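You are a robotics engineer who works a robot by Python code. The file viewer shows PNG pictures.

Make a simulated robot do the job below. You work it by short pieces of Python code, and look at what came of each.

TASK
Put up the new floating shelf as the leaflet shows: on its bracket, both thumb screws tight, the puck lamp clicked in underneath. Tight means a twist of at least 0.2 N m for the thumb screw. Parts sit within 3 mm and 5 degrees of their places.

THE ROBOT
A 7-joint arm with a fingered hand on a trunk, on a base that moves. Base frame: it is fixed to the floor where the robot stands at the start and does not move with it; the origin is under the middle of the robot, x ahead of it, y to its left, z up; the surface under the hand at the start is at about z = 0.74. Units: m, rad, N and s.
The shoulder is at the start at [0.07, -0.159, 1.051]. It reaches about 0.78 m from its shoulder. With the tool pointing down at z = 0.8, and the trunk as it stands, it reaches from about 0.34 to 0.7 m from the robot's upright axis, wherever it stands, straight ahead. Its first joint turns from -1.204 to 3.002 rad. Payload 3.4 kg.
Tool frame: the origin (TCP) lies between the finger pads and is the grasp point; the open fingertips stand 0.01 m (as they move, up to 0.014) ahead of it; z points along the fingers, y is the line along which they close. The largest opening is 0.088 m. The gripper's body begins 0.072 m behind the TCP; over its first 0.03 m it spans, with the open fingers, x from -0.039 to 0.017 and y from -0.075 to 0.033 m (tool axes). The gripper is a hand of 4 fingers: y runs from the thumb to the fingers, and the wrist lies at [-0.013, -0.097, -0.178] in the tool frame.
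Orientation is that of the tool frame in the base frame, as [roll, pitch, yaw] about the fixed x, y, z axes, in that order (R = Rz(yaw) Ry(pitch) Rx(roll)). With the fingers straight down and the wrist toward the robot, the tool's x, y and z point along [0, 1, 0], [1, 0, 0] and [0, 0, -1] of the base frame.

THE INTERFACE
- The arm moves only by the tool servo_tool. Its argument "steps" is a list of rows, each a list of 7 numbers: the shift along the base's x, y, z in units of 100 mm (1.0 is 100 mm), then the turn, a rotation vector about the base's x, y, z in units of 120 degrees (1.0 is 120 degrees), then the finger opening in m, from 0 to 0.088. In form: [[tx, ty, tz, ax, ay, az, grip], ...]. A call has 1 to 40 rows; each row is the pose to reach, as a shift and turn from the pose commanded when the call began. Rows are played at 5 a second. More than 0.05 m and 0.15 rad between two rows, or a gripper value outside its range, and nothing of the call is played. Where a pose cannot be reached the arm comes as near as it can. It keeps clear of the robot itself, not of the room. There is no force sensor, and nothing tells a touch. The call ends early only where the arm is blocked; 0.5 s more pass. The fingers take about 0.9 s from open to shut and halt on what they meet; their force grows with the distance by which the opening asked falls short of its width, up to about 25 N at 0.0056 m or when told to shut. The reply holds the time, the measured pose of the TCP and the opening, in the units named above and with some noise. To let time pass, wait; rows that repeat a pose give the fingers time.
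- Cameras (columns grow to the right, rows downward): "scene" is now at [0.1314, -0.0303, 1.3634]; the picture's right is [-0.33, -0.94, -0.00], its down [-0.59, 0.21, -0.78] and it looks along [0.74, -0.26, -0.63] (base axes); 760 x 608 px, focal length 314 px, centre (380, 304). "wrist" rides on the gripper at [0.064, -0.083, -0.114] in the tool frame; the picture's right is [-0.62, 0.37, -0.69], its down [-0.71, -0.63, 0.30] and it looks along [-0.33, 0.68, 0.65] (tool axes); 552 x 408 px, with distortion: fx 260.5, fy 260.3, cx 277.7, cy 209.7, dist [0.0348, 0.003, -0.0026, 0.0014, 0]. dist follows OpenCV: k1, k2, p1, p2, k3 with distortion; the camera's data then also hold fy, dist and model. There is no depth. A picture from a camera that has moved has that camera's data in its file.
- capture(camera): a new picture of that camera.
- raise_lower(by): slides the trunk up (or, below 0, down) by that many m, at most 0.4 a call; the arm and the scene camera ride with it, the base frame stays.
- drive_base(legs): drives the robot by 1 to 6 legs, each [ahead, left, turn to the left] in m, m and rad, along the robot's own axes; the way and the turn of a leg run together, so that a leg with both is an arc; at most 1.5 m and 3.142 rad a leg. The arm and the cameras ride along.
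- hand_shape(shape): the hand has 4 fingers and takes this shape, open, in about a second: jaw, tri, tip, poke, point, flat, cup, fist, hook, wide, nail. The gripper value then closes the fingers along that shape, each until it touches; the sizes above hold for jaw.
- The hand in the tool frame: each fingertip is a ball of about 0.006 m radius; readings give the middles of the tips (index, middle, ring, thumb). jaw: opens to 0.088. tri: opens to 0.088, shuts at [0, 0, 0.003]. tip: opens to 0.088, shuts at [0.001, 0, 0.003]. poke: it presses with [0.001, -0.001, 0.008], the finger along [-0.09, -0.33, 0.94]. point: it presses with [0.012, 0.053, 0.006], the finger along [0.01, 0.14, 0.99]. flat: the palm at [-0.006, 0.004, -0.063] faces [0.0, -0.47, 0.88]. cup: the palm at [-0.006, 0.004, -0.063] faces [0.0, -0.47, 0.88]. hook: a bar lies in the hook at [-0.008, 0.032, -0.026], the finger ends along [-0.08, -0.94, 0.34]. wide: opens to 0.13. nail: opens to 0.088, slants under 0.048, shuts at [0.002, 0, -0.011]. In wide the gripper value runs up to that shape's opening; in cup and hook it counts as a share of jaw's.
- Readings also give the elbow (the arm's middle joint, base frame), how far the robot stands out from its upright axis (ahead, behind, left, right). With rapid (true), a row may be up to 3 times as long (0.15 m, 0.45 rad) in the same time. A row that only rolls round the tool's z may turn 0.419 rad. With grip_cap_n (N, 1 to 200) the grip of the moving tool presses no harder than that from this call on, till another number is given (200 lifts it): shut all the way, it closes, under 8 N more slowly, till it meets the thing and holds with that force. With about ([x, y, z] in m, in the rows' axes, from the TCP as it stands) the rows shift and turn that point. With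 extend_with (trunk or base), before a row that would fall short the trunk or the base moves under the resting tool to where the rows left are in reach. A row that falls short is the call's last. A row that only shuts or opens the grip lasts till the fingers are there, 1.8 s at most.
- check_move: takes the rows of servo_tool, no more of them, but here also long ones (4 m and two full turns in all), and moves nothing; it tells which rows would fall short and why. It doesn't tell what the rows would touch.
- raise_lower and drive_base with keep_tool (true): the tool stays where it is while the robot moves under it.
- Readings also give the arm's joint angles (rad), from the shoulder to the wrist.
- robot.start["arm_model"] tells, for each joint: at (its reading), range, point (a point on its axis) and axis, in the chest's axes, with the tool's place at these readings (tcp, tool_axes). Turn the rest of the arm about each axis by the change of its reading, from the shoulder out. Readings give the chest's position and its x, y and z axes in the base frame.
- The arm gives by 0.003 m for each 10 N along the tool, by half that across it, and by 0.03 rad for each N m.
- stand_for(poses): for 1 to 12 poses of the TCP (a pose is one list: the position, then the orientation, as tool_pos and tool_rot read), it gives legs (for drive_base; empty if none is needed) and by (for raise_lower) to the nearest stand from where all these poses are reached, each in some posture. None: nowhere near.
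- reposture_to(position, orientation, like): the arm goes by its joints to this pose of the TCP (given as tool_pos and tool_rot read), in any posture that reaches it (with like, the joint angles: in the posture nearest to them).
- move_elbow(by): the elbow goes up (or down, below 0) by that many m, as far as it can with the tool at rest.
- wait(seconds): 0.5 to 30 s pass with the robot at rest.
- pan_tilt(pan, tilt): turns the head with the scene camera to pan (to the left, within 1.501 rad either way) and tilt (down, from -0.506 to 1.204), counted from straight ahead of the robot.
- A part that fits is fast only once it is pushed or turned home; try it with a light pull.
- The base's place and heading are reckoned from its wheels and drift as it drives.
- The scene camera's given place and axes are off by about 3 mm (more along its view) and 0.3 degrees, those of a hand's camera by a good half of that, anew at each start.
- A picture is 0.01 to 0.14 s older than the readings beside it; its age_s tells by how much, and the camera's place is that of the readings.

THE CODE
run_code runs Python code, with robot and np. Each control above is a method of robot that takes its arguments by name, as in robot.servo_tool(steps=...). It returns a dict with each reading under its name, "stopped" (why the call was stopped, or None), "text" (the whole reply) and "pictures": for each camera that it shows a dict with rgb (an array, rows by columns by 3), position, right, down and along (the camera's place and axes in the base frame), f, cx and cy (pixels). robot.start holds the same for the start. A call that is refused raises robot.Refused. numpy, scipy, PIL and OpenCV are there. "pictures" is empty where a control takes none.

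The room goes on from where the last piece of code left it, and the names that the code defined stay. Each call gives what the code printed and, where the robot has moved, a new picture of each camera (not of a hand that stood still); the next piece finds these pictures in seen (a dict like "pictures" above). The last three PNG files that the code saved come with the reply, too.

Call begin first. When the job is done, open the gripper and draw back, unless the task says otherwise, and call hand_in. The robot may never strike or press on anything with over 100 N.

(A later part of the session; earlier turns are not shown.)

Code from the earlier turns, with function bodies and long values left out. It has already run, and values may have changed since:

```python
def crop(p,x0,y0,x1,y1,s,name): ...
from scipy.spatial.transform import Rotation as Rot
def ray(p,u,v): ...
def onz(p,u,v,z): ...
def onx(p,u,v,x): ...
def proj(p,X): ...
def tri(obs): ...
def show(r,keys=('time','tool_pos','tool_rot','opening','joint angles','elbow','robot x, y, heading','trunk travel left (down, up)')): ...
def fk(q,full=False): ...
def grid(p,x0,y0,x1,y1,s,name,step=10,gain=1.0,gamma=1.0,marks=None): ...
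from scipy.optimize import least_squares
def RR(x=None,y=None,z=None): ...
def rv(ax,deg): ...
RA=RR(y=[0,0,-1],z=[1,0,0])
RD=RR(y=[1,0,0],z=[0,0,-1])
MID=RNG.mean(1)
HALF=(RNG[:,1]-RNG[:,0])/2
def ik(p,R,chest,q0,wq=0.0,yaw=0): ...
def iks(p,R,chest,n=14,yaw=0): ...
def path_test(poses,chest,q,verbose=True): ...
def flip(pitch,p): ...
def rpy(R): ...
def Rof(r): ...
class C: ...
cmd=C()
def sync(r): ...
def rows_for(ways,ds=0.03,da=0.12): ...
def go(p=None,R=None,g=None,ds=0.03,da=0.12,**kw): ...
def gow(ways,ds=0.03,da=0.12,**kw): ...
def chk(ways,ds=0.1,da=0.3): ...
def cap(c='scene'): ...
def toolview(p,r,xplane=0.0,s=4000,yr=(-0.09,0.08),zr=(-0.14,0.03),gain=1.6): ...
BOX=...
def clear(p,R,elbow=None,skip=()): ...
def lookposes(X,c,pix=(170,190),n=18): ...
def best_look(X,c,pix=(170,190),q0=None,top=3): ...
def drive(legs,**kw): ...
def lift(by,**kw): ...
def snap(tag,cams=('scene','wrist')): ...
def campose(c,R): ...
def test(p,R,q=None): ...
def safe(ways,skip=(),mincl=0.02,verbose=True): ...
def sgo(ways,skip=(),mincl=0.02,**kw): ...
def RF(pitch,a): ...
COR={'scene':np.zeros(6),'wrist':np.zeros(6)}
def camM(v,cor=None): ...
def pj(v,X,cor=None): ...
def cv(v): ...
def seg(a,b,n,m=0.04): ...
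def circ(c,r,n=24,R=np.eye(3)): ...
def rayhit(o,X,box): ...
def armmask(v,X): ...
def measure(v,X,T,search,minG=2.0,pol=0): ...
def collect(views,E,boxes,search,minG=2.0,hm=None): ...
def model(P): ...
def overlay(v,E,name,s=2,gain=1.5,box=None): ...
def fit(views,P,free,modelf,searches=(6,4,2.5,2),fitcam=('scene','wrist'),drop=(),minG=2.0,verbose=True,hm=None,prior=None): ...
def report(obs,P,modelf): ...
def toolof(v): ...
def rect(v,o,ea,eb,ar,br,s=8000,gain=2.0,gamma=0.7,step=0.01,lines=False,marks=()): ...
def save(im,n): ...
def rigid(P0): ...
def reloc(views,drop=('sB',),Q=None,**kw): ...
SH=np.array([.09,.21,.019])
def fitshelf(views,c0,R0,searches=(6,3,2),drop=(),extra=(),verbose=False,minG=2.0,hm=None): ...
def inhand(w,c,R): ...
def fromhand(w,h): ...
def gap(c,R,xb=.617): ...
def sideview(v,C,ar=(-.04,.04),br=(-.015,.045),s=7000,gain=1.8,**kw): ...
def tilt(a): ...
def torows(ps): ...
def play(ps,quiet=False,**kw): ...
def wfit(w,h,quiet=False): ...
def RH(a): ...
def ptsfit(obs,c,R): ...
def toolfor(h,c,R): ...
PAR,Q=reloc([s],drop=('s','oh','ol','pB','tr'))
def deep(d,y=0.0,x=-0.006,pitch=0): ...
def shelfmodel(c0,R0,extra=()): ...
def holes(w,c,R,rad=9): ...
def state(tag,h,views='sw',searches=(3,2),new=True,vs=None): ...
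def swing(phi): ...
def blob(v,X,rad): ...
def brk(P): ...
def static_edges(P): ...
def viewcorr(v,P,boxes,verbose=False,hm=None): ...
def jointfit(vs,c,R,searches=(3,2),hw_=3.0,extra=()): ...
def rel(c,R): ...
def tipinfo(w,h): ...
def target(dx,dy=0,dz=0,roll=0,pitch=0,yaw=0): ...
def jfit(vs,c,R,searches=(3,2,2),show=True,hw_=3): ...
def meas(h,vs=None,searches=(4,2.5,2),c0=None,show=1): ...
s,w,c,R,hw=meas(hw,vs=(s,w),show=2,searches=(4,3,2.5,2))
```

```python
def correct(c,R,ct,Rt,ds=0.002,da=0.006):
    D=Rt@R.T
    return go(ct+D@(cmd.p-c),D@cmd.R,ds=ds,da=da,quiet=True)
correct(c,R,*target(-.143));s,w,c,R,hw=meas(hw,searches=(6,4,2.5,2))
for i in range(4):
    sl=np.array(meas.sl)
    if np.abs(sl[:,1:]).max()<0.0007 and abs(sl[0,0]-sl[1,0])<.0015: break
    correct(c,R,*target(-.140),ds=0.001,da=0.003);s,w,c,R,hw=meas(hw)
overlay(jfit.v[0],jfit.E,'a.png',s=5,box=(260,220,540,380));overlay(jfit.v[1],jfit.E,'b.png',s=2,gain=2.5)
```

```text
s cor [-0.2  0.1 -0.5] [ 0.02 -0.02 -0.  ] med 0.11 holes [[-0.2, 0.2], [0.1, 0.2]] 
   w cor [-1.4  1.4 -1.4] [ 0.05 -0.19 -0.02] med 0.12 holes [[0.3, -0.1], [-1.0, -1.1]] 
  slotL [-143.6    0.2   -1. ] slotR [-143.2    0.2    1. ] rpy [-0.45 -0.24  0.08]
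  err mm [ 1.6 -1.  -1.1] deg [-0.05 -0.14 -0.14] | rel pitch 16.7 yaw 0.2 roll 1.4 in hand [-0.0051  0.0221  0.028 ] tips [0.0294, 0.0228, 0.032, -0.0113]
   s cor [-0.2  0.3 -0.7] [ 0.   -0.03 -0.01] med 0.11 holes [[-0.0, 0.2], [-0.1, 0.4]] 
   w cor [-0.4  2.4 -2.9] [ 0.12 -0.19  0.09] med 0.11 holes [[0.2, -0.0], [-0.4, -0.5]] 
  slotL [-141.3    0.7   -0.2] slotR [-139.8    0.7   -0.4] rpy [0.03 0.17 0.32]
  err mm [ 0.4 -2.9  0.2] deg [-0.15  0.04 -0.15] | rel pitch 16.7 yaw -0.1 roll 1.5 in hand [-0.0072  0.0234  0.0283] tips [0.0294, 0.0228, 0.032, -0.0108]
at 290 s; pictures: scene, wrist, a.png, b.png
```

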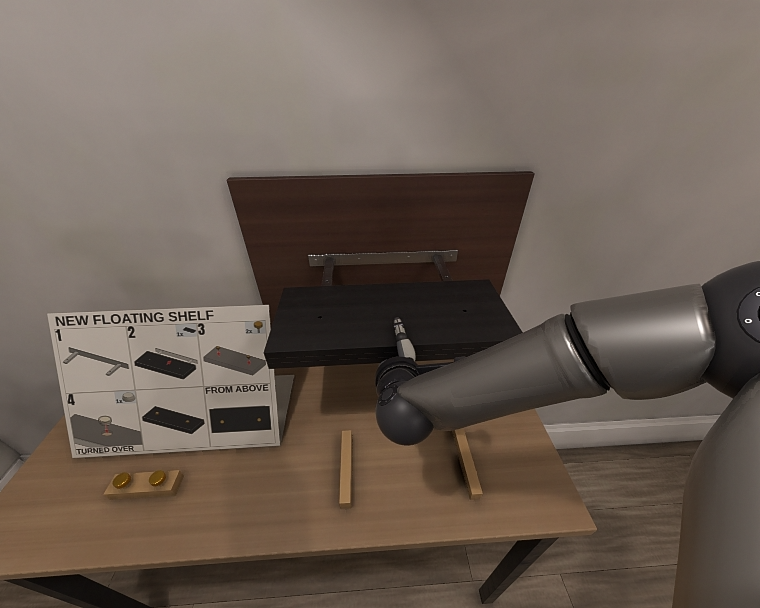

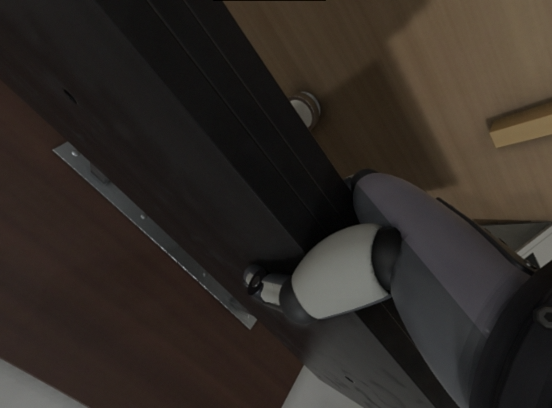

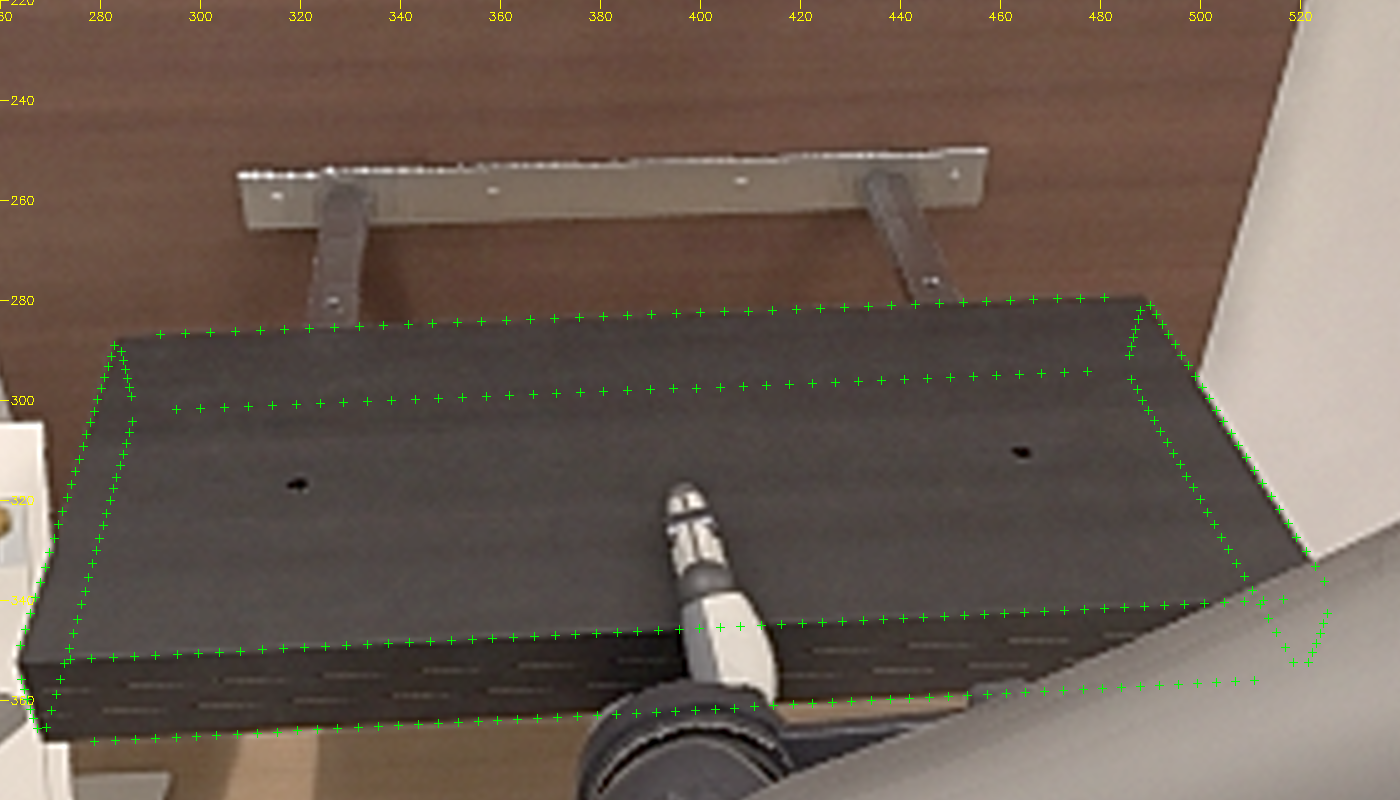

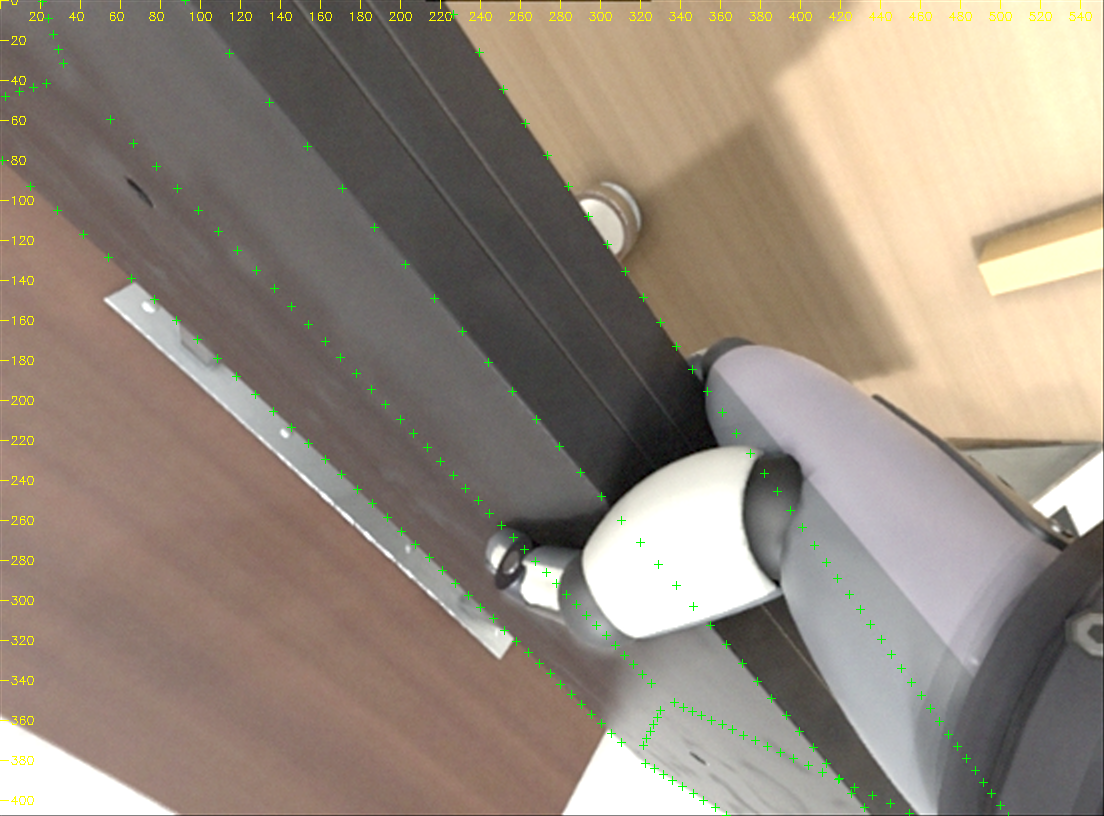

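```python
correct(c,R,*target(-.124),ds=0.001);s,w,c,R,hw=meas(hw,searches=(6,4,2.5,2))
overlay(jfit.v[0],jfit.E,'a.png',s=5,box=(260,220,540,380))
```

```text
s cor [-0.1 -0.1 -0.5] [ 0.03 -0.02  0.  ] med 0.11 holes [[-0.1, 0.4], [-0.1, 0.3]] 
   w cor [-0.   1.9 -1.7] [ 0.01 -0.09 -0.05] med 0.14 holes [[1.0, -0.0], [-1.2, -1.4]] 
  slotL [-123.6   -0.1   -0.1] slotR [-124.    -0.1   -0.6] rpy [ 0.1   0.14 -0.09]
  err mm [-0.4 -1.5 -0.3] deg [-0.08  0.18  0.15] | rel pitch 16.7 yaw 0.2 roll 1.5 in hand [-0.0057  0.0234  0.0295] tips [0.0294, 0.0228, 0.032, -0.0108]
at 294 s; pictures: scene, wrist, a.png
```

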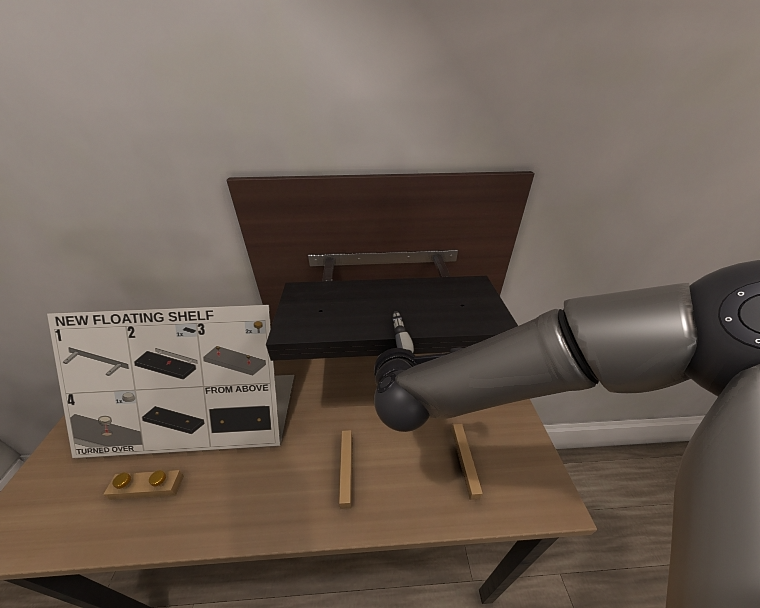

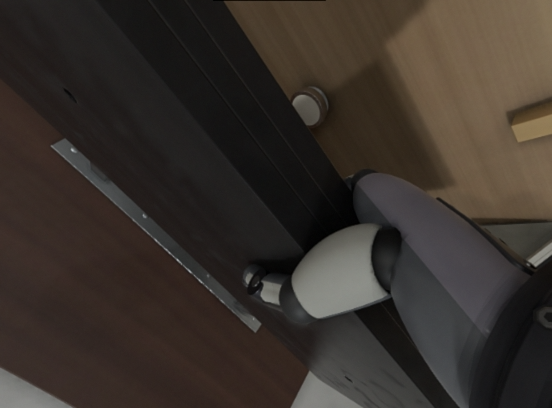

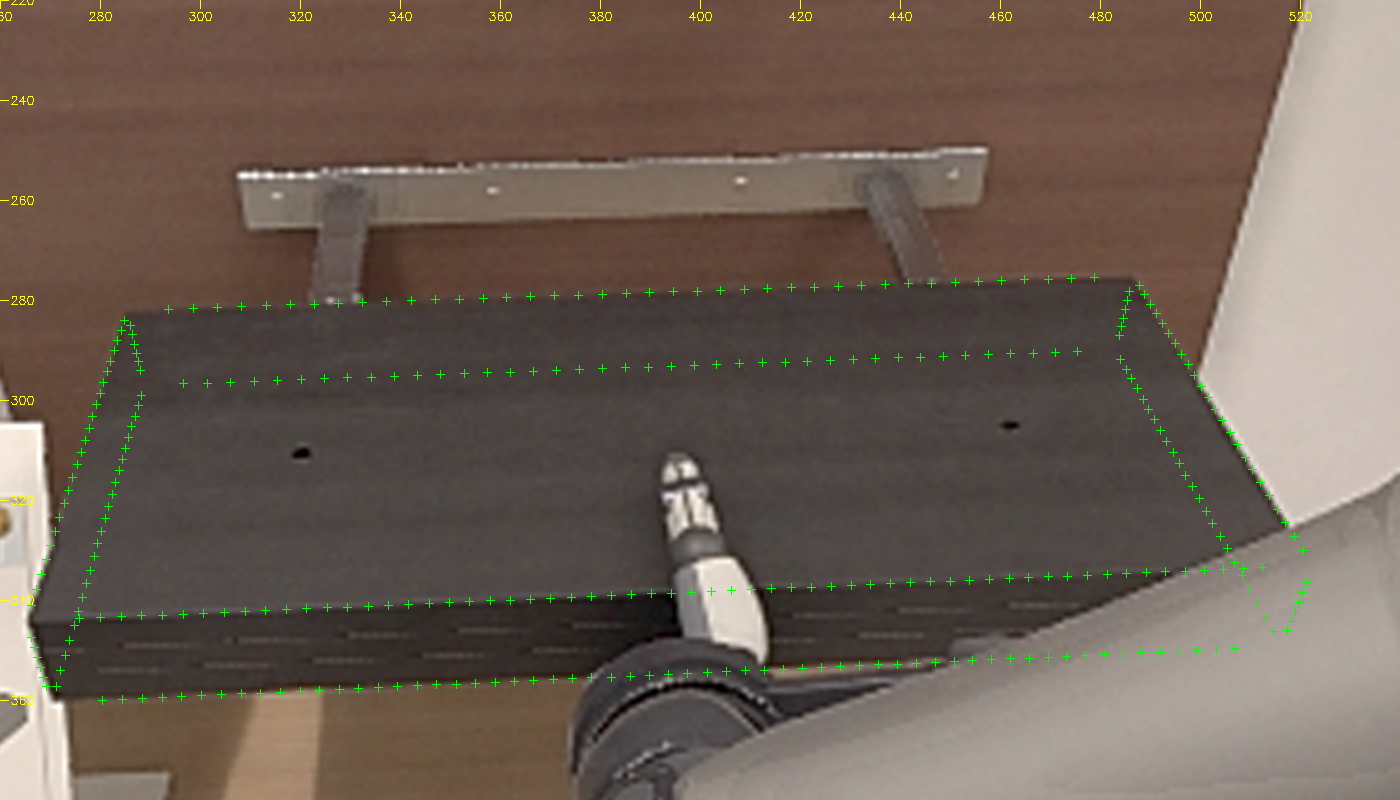

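```python
for dx in (-.105,-.075,-.04,-.015):
    correct(c,R,*target(dx),ds=0.002);s,w,c,R,hw=meas(hw,searches=(5,3,2))
    sl=np.array(meas.sl)
    if np.abs(sl[:,0]-dx).max()>.004 or np.abs(sl[:,2]).max()>.002: print('off');break
overlay(jfit.v[0],jfit.E,'a.png',s=5,box=(260,220,540,380))
```

```text
s cor [-0.  -0.1 -0.4] [ 0.04 -0.01  0.  ] med 0.11 holes [[-0.1, 0.2], [-0.0, 0.2]] 
   w cor [-0.6  1.8 -0.9] [-0.01 -0.15  0.08] med 0.12 holes [[1.2, -0.0], [-1.4, -1.7]] 
  slotL [-104.9   -0.    -0.6] slotR [-105.4   -0.    -0.8] rpy [ 0.06  0.22 -0.11]
  err mm [ 0.  -1.4 -1.3] deg [ 0.    0.37 -0.1 ] | rel pitch 16.8 yaw 0.1 roll 1.5 in hand [-0.0058  0.0225  0.0292] tips [0.0294, 0.0228, 0.032, -0.0108]
   s cor [ 0.2 -0.2 -0.4] [0.05 0.   0.01] med 0.08 holes [[-0.2, 0.2], [0.1, 0.4]] 
   w cor [-0.9  0.7  0.4] [-0.09 -0.05  0.39] med 0.12 holes [[1.4, -0.2], [4.9, 3.8]] 
  slotL [-74.8   0.3  -0.4] slotR [-74.3   0.3  -0.4] rpy [-0.02  0.31  0.12]
  err mm [ 0.5 -1.  -1.6] deg [ 0.06  0.2  -0.14] | rel pitch 17.2 yaw -0.1 roll 1.4 in hand [-0.0056  0.0222  0.0293] tips [0.0294, 0.0233, 0.032, -0.0108]
   s cor [-0.4 -0.4 -0.2] [ 0.06 -0.04  0.01] med 0.15 holes [[-0.4, 0.3], [0.0, 0.2]] 
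   w cor [ 2.2 -1.5 -4.2] [ 0.29 -0.12  0.98] med 0.24 holes [[-2.8, 0.1]] 
  slotL [-39.2  -0.   -0.1] slotR [-40.1  -0.    0.2] rpy [-0.06 -0.31 -0.2 ]
  err mm [ 0.1 -1.1  0.4] deg [-0.03  0.42 -0.2 ] | rel pitch 16.7 yaw 0.1 roll 1.5 in hand [-0.0061  0.0246  0.0294] tips [0.0294, 0.0233, 0.032, -0.0108]
   s cor [ 0.4 -0.4  0.4] [0.07 0.04 0.01] med 0.11 holes [[-0.1, -0.0], [0.1, -0.2]] 
   w cor [-1.   0.1 -1.6] [ 0.05 -0.44  0.1 ] med 0.17 holes [[1.3, -0.1], [-4.1, -3.6]] 
  slotL [-16.    0.1   1.1] slotR [-15.    0.1   0.4] rpy [ 0.15 -0.29  0.22]
  err mm [-0.4  0.2 -1.1] deg [ 0.28 -0.02  0.02] | rel pitch 16.9 yaw 0.1 roll 1.3 in hand [-0.0042  0.0233  0.0297] tips [0.0294, 0.0233, 0.0329, -0.0108]
at 309 s; pictures: scene, wrist, a.png
```

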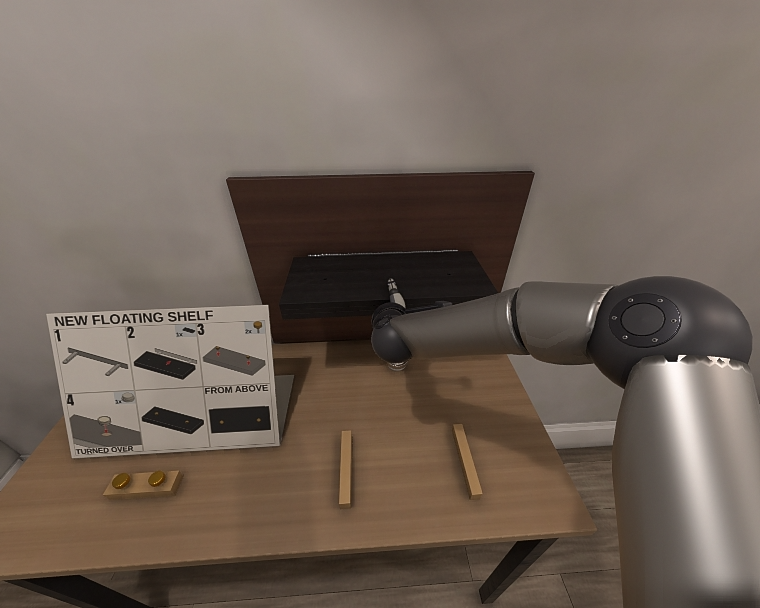

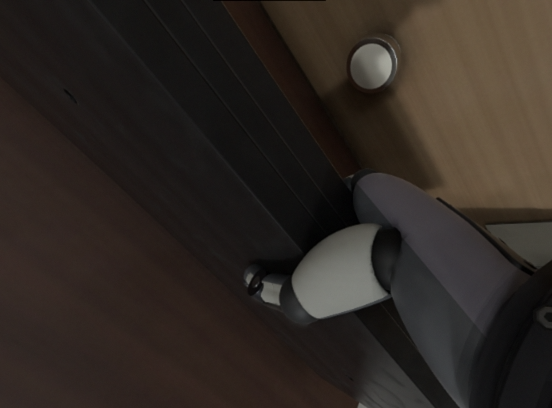

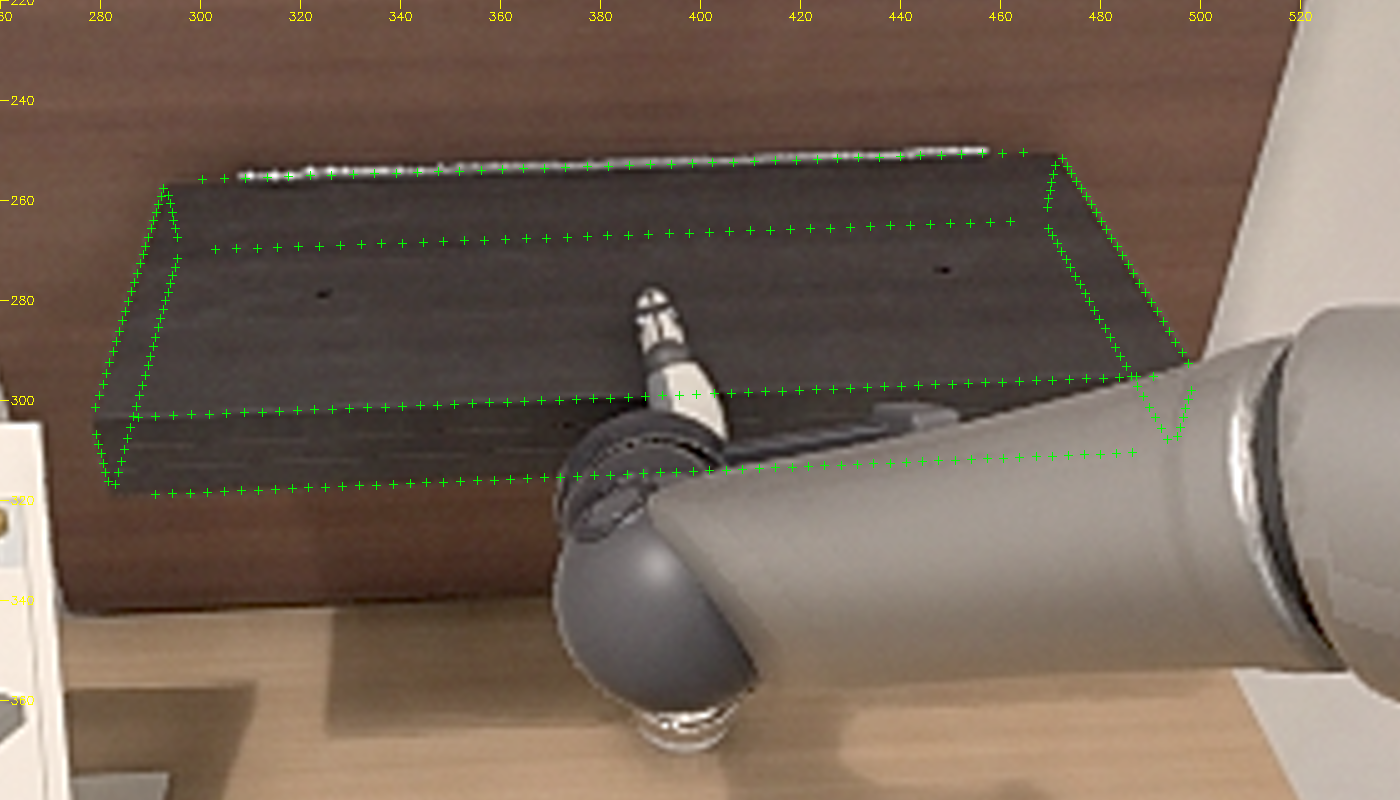

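```python
o,Rb=brk(PAR);ex,ey,ez=Rb.T
p0=cmd.p.copy()
r=go(p0+ex*0.0125,ds=0.001);s,w,c,R,hw=meas(hw,searches=(3,2))
r=go(p0+ex*0.016,ds=0.001);s,w,c,R,hw=meas(hw,searches=(3,2))
overlay(jfit.v[0],jfit.E,'a.png',s=5,box=(260,220,540,380))
```

```text
t 312.0 pos [0.7886, -0.3997, 1.0237] err mm [-0.3 -2.1 -1.2] deg [ 0.24 -0.38  0.  ] open 0.0307 q [2.199, 0.255, 0.668, 1.637, 0.574, 0.787, 2.093]
   s cor [ 0.1 -0.5  0. ] [0.06 0.   0.01] med 0.08 holes [[-0.1, 0.2], [-0.3, 0.1]] 
   w cor [-0.5  2.6 -1.3] [ 0.03 -0.45 -0.14] med 0.08 holes [[-0.1, 0.2], [-2.0, -1.6]] 
  slotL [-3.8 -0.4  0.2] slotR [-3.4 -0.4 -0.4] rpy [0.14 0.06 0.09]
  err mm [-0.2 -1.9 -1.8] deg [ 0.36 -0.34 -0.13] | rel pitch 17.5 yaw 0.0 roll 1.2 in hand [-0.0062  0.0227  0.029 ] tips [0.028, 0.024, 0.0322, -0.0095]
t 313.6 pos [0.7892, -0.4, 1.0241] err mm [-3.2 -2.4 -0.8] deg [ 0.36 -0.21 -0.12] open 0.0313 q [2.194, 0.25, 0.668, 1.623, 0.583, 0.782, 2.087]
   s cor [ 0.1 -0.2 -0.2] [0.03 0.   0.01] med 0.08 holes [[-0.0, 0.3], [-0.1, 0.2]] 
   w cor [-1.   1.3 -0.8] [-0.08 -0.09  0.27] med 0.21 holes [[1.3, -0.1], [-4.5, -3.9]] 
  slotL [-3.5 -0.5 -0.1] slotR [-3.4 -0.5 -0.6] rpy [0.09 0.09 0.01]
  err mm [-3.5 -1.4 -1. ] deg [ 0.43 -0.19 -0.13] | rel pitch 17.4 yaw 0.1 roll 1.1 in hand [-0.0057  0.0237  0.0287] tips [0.0272, 0.0227, 0.0322, -0.0095]
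at 314 s; pictures: scene, wrist, a.png
```

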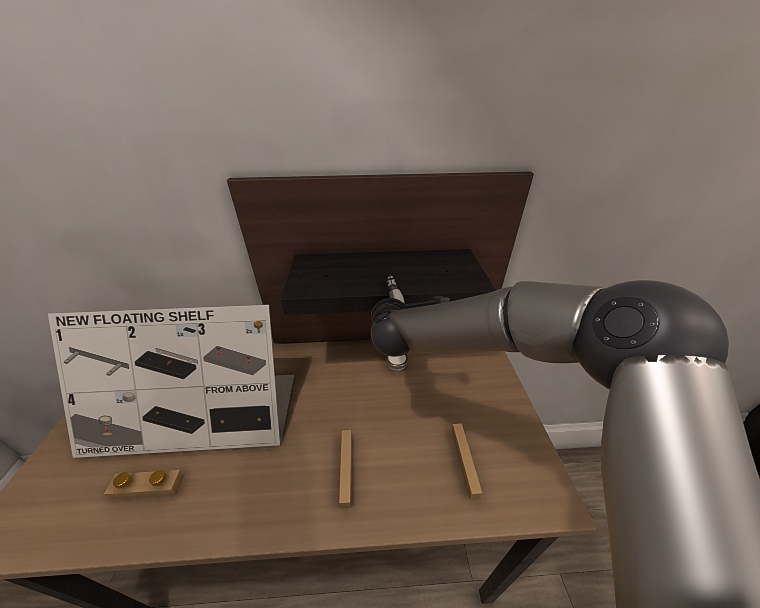

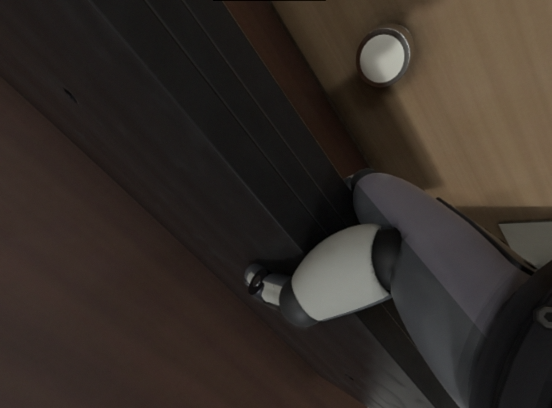

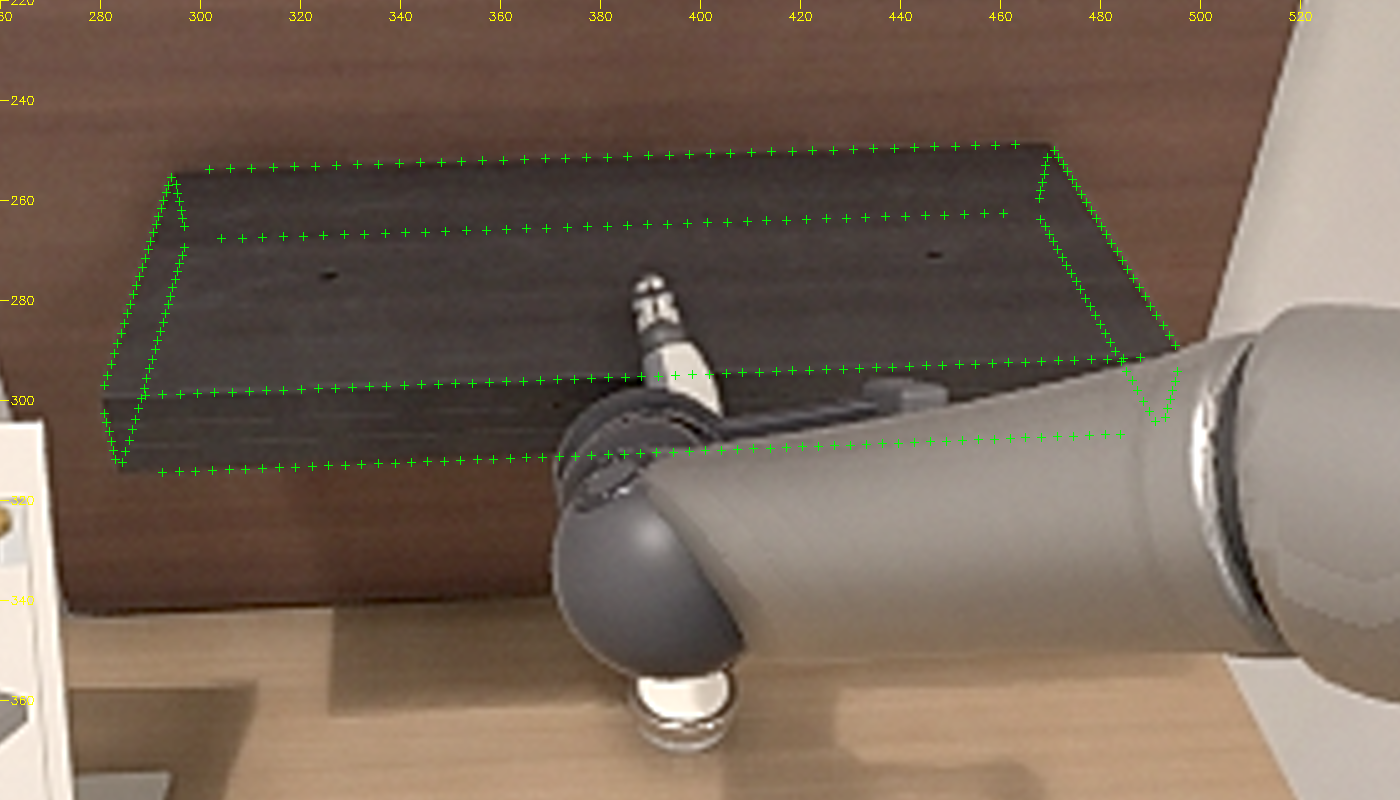

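```python
r=go(p0+ex*0.013,ds=0.001,quiet=True)
r=go(g=0.04,quiet=True);r=go(g=0.06,quiet=True);r=go(g=0.088,quiet=True);r=go(g=0.088);print(r['fingertips']);w=snap('q',('wrist',));tipinfo(w,inhand(w,c,R))
r=go(cmd.p-ex*0.02,ds=0.003,quiet=True);r=go(cmd.p-ex*0.10,ds=0.008)
s,w=snap('q1');c,R=jfit([s],c,R,(3,2));rel(c,R);cM,RM=c.copy(),R.copy()
overlay(jfit.v[0],jfit.E,'a.png',s=5,box=(260,220,540,380))
```

```text
t 323.1 pos [0.7872, -0.3992, 1.0255] err mm [-2.2 -1.6  0.6] deg [ 0.2  -0.9  -0.16] open 0.083 q [2.196, 0.251, 0.67, 1.63, 0.574, 0.792, 2.091]
[[0.0056, 0.0489, 0.0023], [-0.0095, 0.0498, 0.0041], [-0.0231, 0.0509, 0.0001], [-0.0003, -0.0501, -0.0001]]
  depth [71.7 73.7 70.2 38.7] lat [-10.6   4.5  18.   -2.3] normal [-27.9 -28.6 -31.2  65.3]
t 329.6 pos [0.6682, -0.4001, 1.0248] err mm [-1.2 -0.9 -0.1] deg [ 0.18  0.01 -0.29] open 0.083 q [2.389, 0.358, 0.677, 2.152, 0.548, 1.075, 2.234]
   s cor [-0.1 -0.1 -0.5] [ 0.04 -0.02  0.  ] med 0.10 holes [[-0.1, 0.2], [-0.1, 0.2]] 
  slotL [-2.8 -0.3 -0.4] slotR [-2.8 -0.3 -0.4] rpy [ 0.01 -0.34  0.  ]
at 330 s; pictures: scene, wrist, a.png
```

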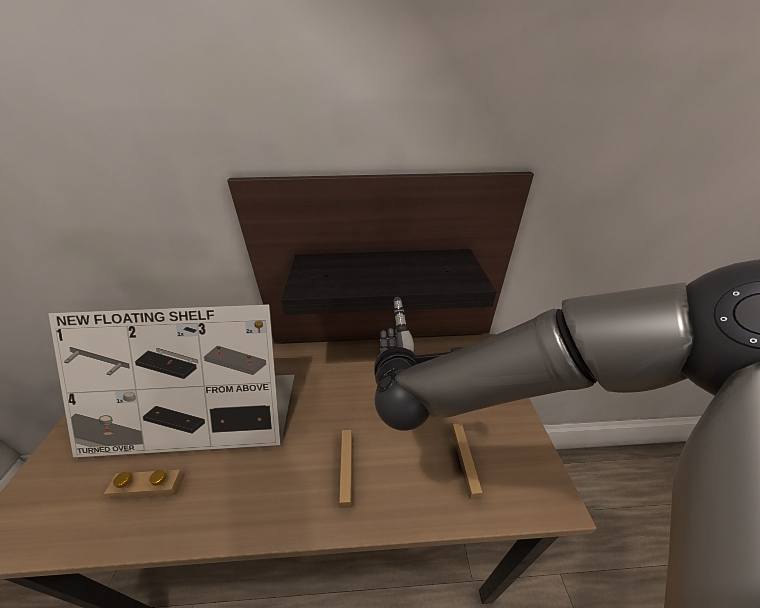

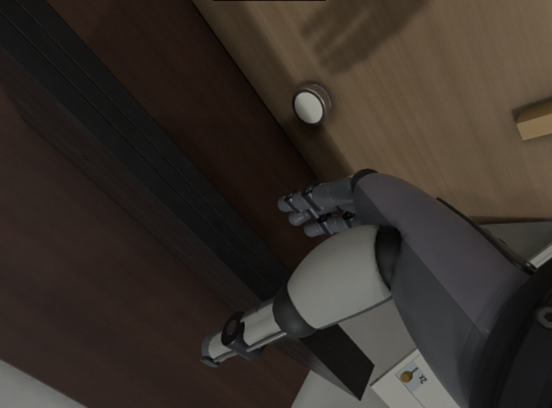

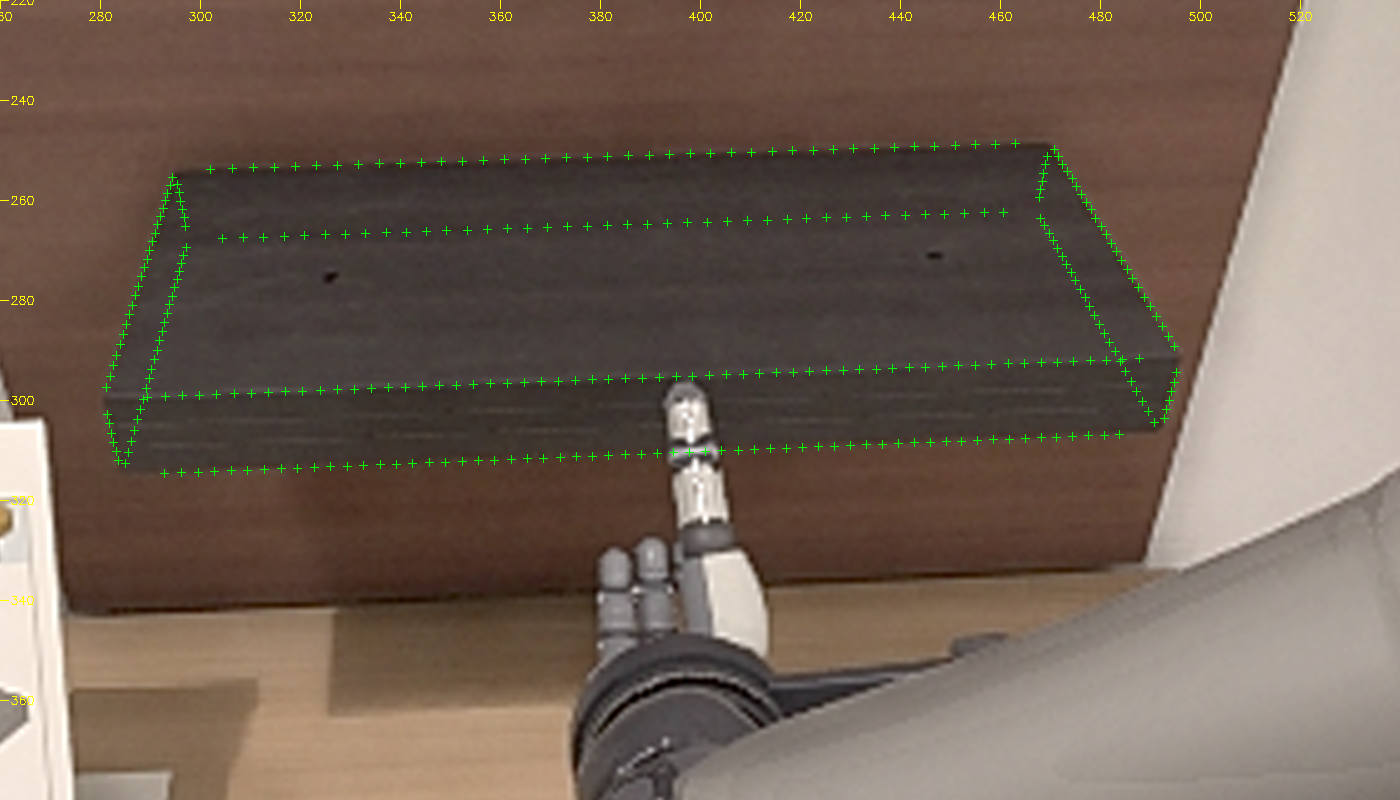

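```python
def RY(a): return rv([0,0,1],a)@RD
BOX['shelf']=([.73,-.603,.99],[.92,-.175,1.03]);BOX.pop('rodL');BOX.pop('rodR');BOX['panel']=([.912,-.75,.74],[1.2,.8,2])
BOX['batL']=([.47,-.31,.74],[.62,-.28,.765]);BOX['batR']=([.47,-.555,.74],[.62,-.525,.765]);BOX['lamp']=([.787,-.45,.74],[.846,-.39,.765])
HL=cM+RM@np.array([-.01,.13,.019]);HRt=cM+RM@np.array([-.01,-.13,.019]);print(HL,HRt)
qD=np.array([2.0,.9,1.4,1.4,-1.4,-1.4,.4])
for H in (HRt,):
  for bx,dy in ((.2,.16),(.26,.16),(.26,.05),(.26,.25),(.32,.16)):
    ch=np.array([bx,H[1]+dy,1.21]);out=[]
    q0_,e,_=ik(H+[0,0,.012],RD,ch,qD,wq=.002)
    for sg in (1,-1):
        q=q0_;last=0
        for a in range(0,121,15):
            q,e,pts=ik(H+[0,0,.012],RY(sg*a),ch,q,wq=.002)
            if e>.02 or (HALF-abs(q-MID)).min()<.1: break
            last=sg*a;ql=q
        out.append((last,ql.round(2)))
    print(bx,dy,q0_.round(2),out)
print('block')
for bx,by,cz in ((0.05,0.15,1.05),(0.1,0.0,1.05),(0.15,-.1,1.2),(0.05,0.05,1.0)):
    q,e,pts=ik([.52,.053,.783],RD,np.array([bx,by,cz]),qD,wq=.002);print(bx,by,cz,q.round(2),round(e,3),clear([.52,.053,.783],RD,pts[3],('block',)))
```

```text
[ 0.812 -0.263  1.028] [ 0.8155 -0.5229  1.0279]
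0.2 0.16 [ 2.05  0.71  0.89  1.55 -1.72 -0.79  0.95] [(90, array([ 1.76,  0.39,  0.88,  0.53, -0.29, -1.44, -1.63])), (-105, array([ 1.85, -0.07,  0.36,  0.54, -0.89, -1.67,  2.12]))]
0.26 0.16 [ 2.05  0.91  0.99  1.85 -1.92 -0.93  1.09] [(120, array([ 1.85,  0.45,  0.82,  0.78, -0.34, -1.61, -1.99])), (-120, array([ 2.08, -0.06,  0.24,  0.99, -0.64, -1.6 ,  2.45]))]
0.26 0.05 [ 2.09  0.55  0.95  1.8  -1.88 -0.94  1.39] [(120, array([ 1.82,  0.3 ,  0.97,  0.84, -0.39, -1.48, -1.79])), (-120, array([ 1.91, -0.22,  0.47,  0.66, -0.73, -1.83,  2.58]))]
0.26 0.25 [ 2.    1.14  1.07  1.79 -1.86 -0.91  0.77] [(120, array([ 1.76,  0.45,  0.7 ,  0.44, -0.27, -1.84, -2.22])), (-120, array([ 2.12,  0.03,  0.04,  1.05, -0.6 , -1.46,  2.29]))]
0.32 0.16 [ 2.04  1.09  1.07  2.12 -2.03 -1.07  1.18] [(120, array([ 1.98,  0.72,  0.89,  1.29, -0.5 , -1.43, -1.83])), (-120, array([ 2.3 , -0.03,  0.25,  1.42, -0.62, -1.43,  2.58]))]
block
0.05 0.15 1.05 [ 1.9   0.82  0.88  2.16 -2.38 -1.01  1.66] 0.0 (0.002, 'leaf')
0.1 0.0 1.05 [ 1.89  0.25  0.98  2.1  -2.23 -1.21  2.07] 0.0 (0.002, 'leaf')
0.15 -0.1 1.2 [ 1.31 -0.11  0.98  1.63 -2.53 -1.35  2.15] 0.0 (0.002, 'leaf')
0.05 0.05 1.0 [ 2.04  0.45  0.96  2.08 -2.1  -1.08  1.81] 0.0 (0.002, 'leaf')
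at 330 s; pictures: none, as the robot has not moved
```

```python
r=sgo([([.60,-.45,1.05],RA,None),([.60,-.48,1.10],RF(50,0),None)],mincl=0.015)
r=lift(0.10)
r=drive([[-0.08,0.0,0]]);cmd.stand=5
ch=np.array(r['chest position']);pt=[.50,-.48,1.15]
q,e,pts=ik(pt,RD,ch,qD,wq=.002);print(q,e)
r=robot.reposture_to(position=pt,orientation=rpy(RD),like=q.tolist());show(r);sync(r)
r=robot.hand_shape(shape='tri');print(r['fingertips'],r['opening']);cmd.g=0.088
for g in (.04,.03,.02): r=go(g=g,quiet=True);r=go(g=g,quiet=True);print(r['opening'],r['fingertips'])
```

```text
safe? True (0.072, 'shelf') margin 0.15 e 0.000 [2.36 0.66 1.19 1.54 2.14 1.69 0.8 ] 
t 332.9 pos [0.5989, -0.4812, 1.0995] err mm [-1.1 -1.2 -0.5] deg [ 0.17  0.15 -0.01] open 0.083 q [2.538, 0.576, 0.922, 1.536, 2.302, 1.569, 0.703]
stopped: None | time=334.7 | tool_pos=[0.5992, -0.4818, 1.199] | tool_rot=[-2.446, 0.002, -1.572] | opening=0.083 | joint angles=[2.536, 0.576, 0.925, 1.536, 2.299, 1.573, 0.705] | elbow=[0.3251, -0.6396, 1.3688] | robot x, y, heading=[0.102, -0.3486, -0.007] | trunk travel left (down, up)=[-0.797, 0.043]
stopped: None | time=336.1 | tool_pos=[0.5178, -0.4819, 1.1998] | tool_rot=[-2.442, 0.001, -1.575] | opening=0.083 | joint angles=[2.536, 0.576, 0.927, 1.534, 2.299, 1.574, 0.705] | elbow=[0.2439, -0.6373, 1.3669] | robot x, y, heading=[0.0206, -0.3446, -0.01] | trunk travel left (down, up)=[-0.796, 0.044]
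[ 2.2589  0.9994  1.3017  2.0368 -1.6559 -1.3516  1.0442] 8.168547624289663e-05
stopped: None | time=341.2 | tool_pos=[0.5006, -0.4812, 1.1503] | tool_rot=[-3.14, -0.002, 1.572] | opening=0.083 | joint angles=[2.327, 0.972, 1.225, 2.033, -1.627, -1.311, 1.052] | elbow=[0.2246, -0.7221, 1.2888] | robot x, y, heading=[0.0205, -0.3446, -0.01] | trunk travel left (down, up)=[-0.796, 0.044]
[[0.0074, 0.0493, 0.0019], [-0.0085, 0.0498, 0.003], [-0.021, -0.0066, -0.0418], [-0.0003, -0.0501, -0.0001]] 0.0815
0.0405 [[0.0072, 0.0264, 0.0022], [-0.0077, 0.0256, 0.0032], [-0.0206, -0.0064, -0.0461], [-0.0002, -0.0264, 0.0022]]
0.0275 [[0.0062, 0.0204, 0.004], [-0.0072, 0.0216, 0.0041], [-0.0206, -0.0064, -0.0461], [-0.0001, -0.0212, 0.0029]]
0.0188 [[0.0069, 0.0159, 0.0032], [-0.0071, 0.0156, 0.003], [-0.0212, -0.0063, -0.0456], [0.0005, -0.017, 0.003]]
at 347 s; pictures: scene, wrist
```

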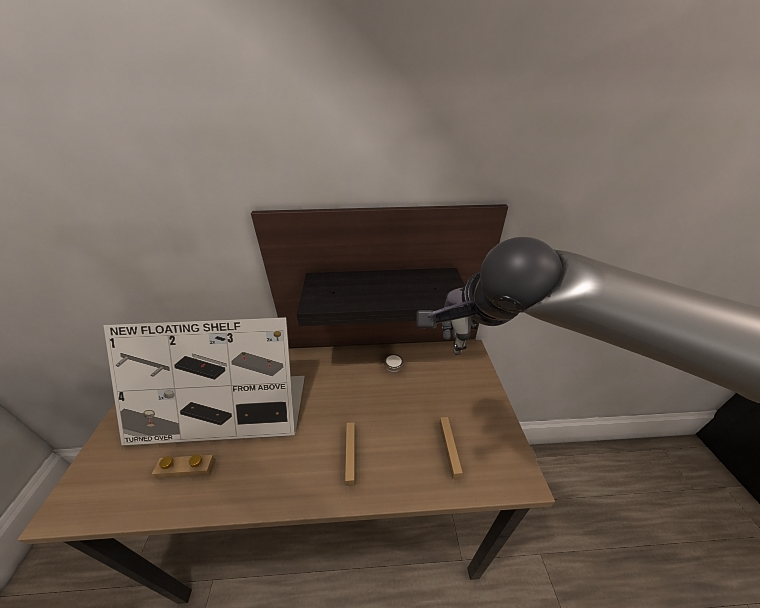

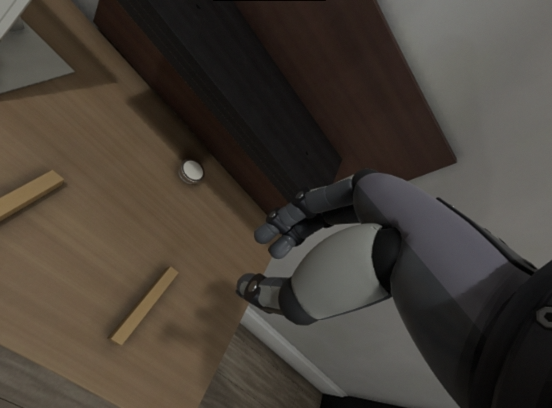

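```python
r=robot.pan_tilt(pan=1.2,tilt=0.95);s=cap()
grid(s,0,0,760,608,1.6,'a.png',step=50,gain=1.5,gamma=.7,marks=np.vstack([pj(dict(s,cam='scene'),[[x,y,0] for x in(-.2,0,.2,.4)]) for y in (.2,.4,.6)]))
```

```text
at 349 s; pictures: scene, wrist, a.png
```

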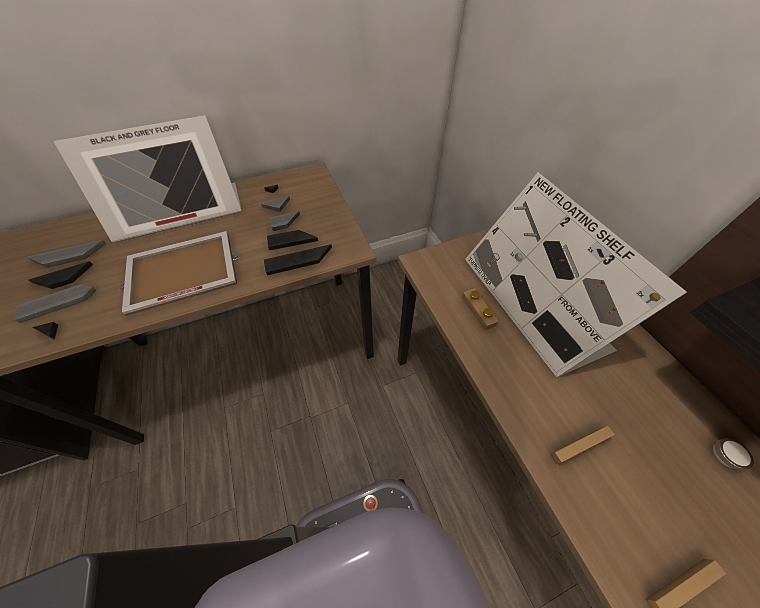

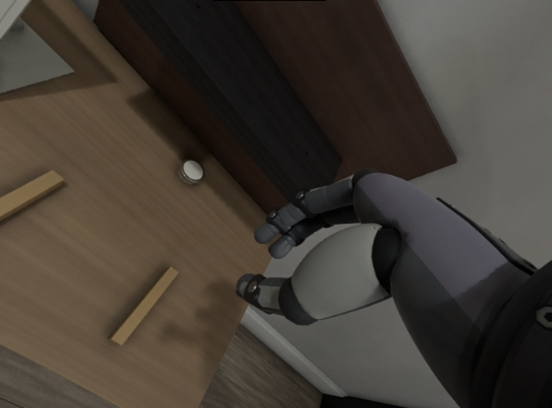

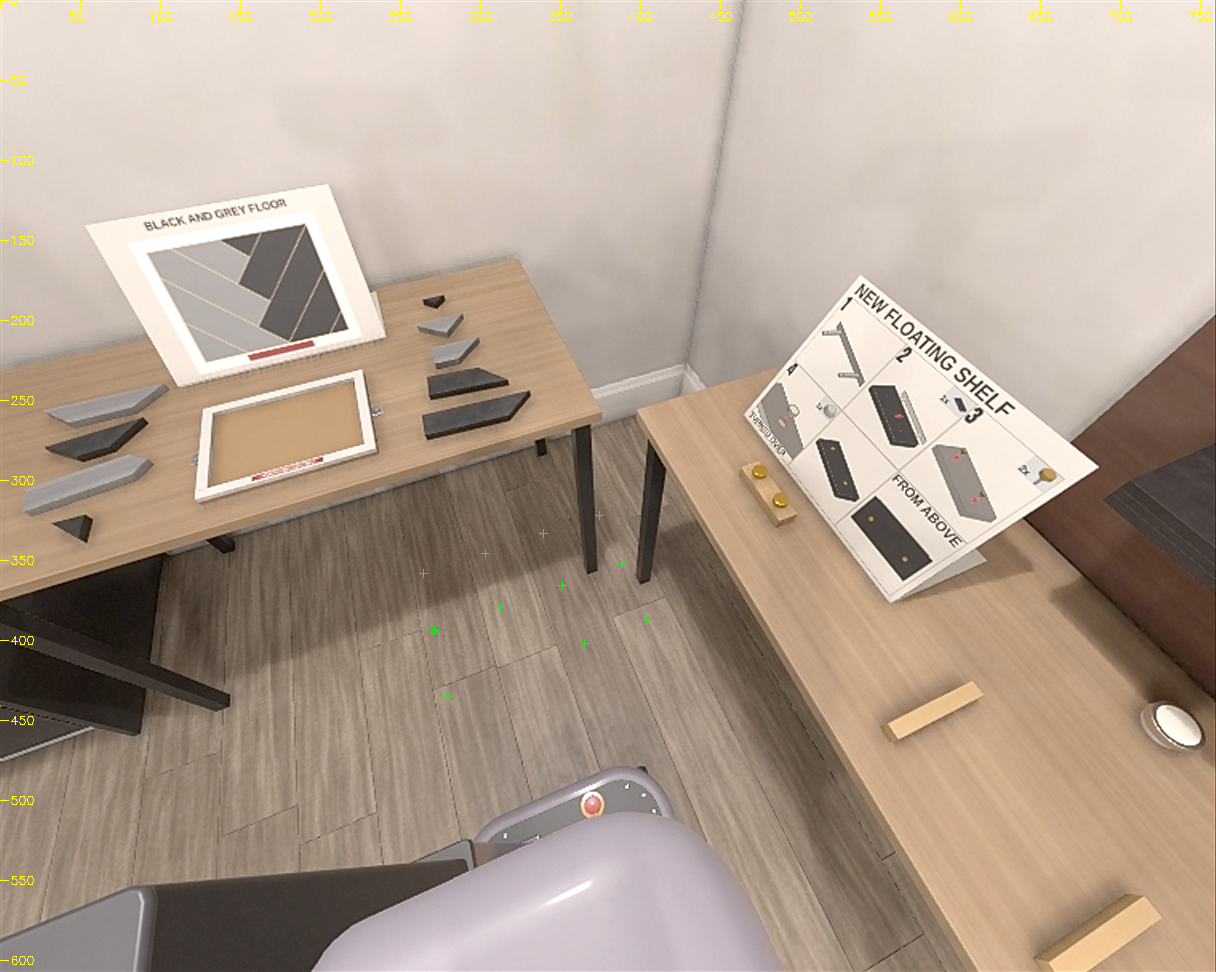

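```python
r=go(g=0.05,quiet=True)
r=drive([[0.02,0.37,0.01]]);cmd.stand=6
r=lift(-0.10)
robot.pan_tilt(pan=0.1,tilt=0.9)
BOX['leaf']=([.595,-.158,.74],[.77,.28,.86]);BOX['leaf2']=([.63,-.158,.86],[.77,.28,1.03])
r=sgo([([.47,0.0,.92],RY(20),None)]);s,w=snap('s0')
grid(s,280,260,460,400,7,'a.png',gain=1.3,gamma=.8,step=10)
```

```text
stopped: None | time=352.4 | tool_pos=[0.5222, -0.1047, 1.15] | tool_rot=[-3.14, -0.001, 1.581] | opening=0.0501 | joint angles=[2.327, 0.972, 1.223, 2.035, -1.627, -1.311, 1.054] | elbow=[0.2517, -0.3507, 1.2905] | robot x, y, heading=[0.0408, 0.0205, 0.004] | trunk travel left (down, up)=[-0.797, 0.043]
stopped: None | time=354.1 | tool_pos=[0.5221, -0.104, 1.0519] | tool_rot=[-3.14, -0.003, 1.581] | opening=0.0501 | joint angles=[2.321, 0.972, 1.232, 2.035, -1.628, -1.316, 1.056] | elbow=[0.2496, -0.3518, 1.1927] | robot x, y, heading=[0.0408, 0.0206, 0.004] | trunk travel left (down, up)=[-0.697, 0.143]
safe? True (0.057, 'leaf2') margin 0.22 e 0.000 [ 2.07  0.81  1.14  2.29 -1.99 -1.05  1.3 ] 
t 357.6 pos [0.4701, -0.0018, 0.9178] err mm [ 0.1 -1.8 -2.2] deg [-0.28 -0.07 -0.28] open 0.0501 q [2.086, 0.806, 1.126, 2.299, -1.988, -1.044, 1.3]
at 358 s; pictures: scene, wrist, a.png
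```

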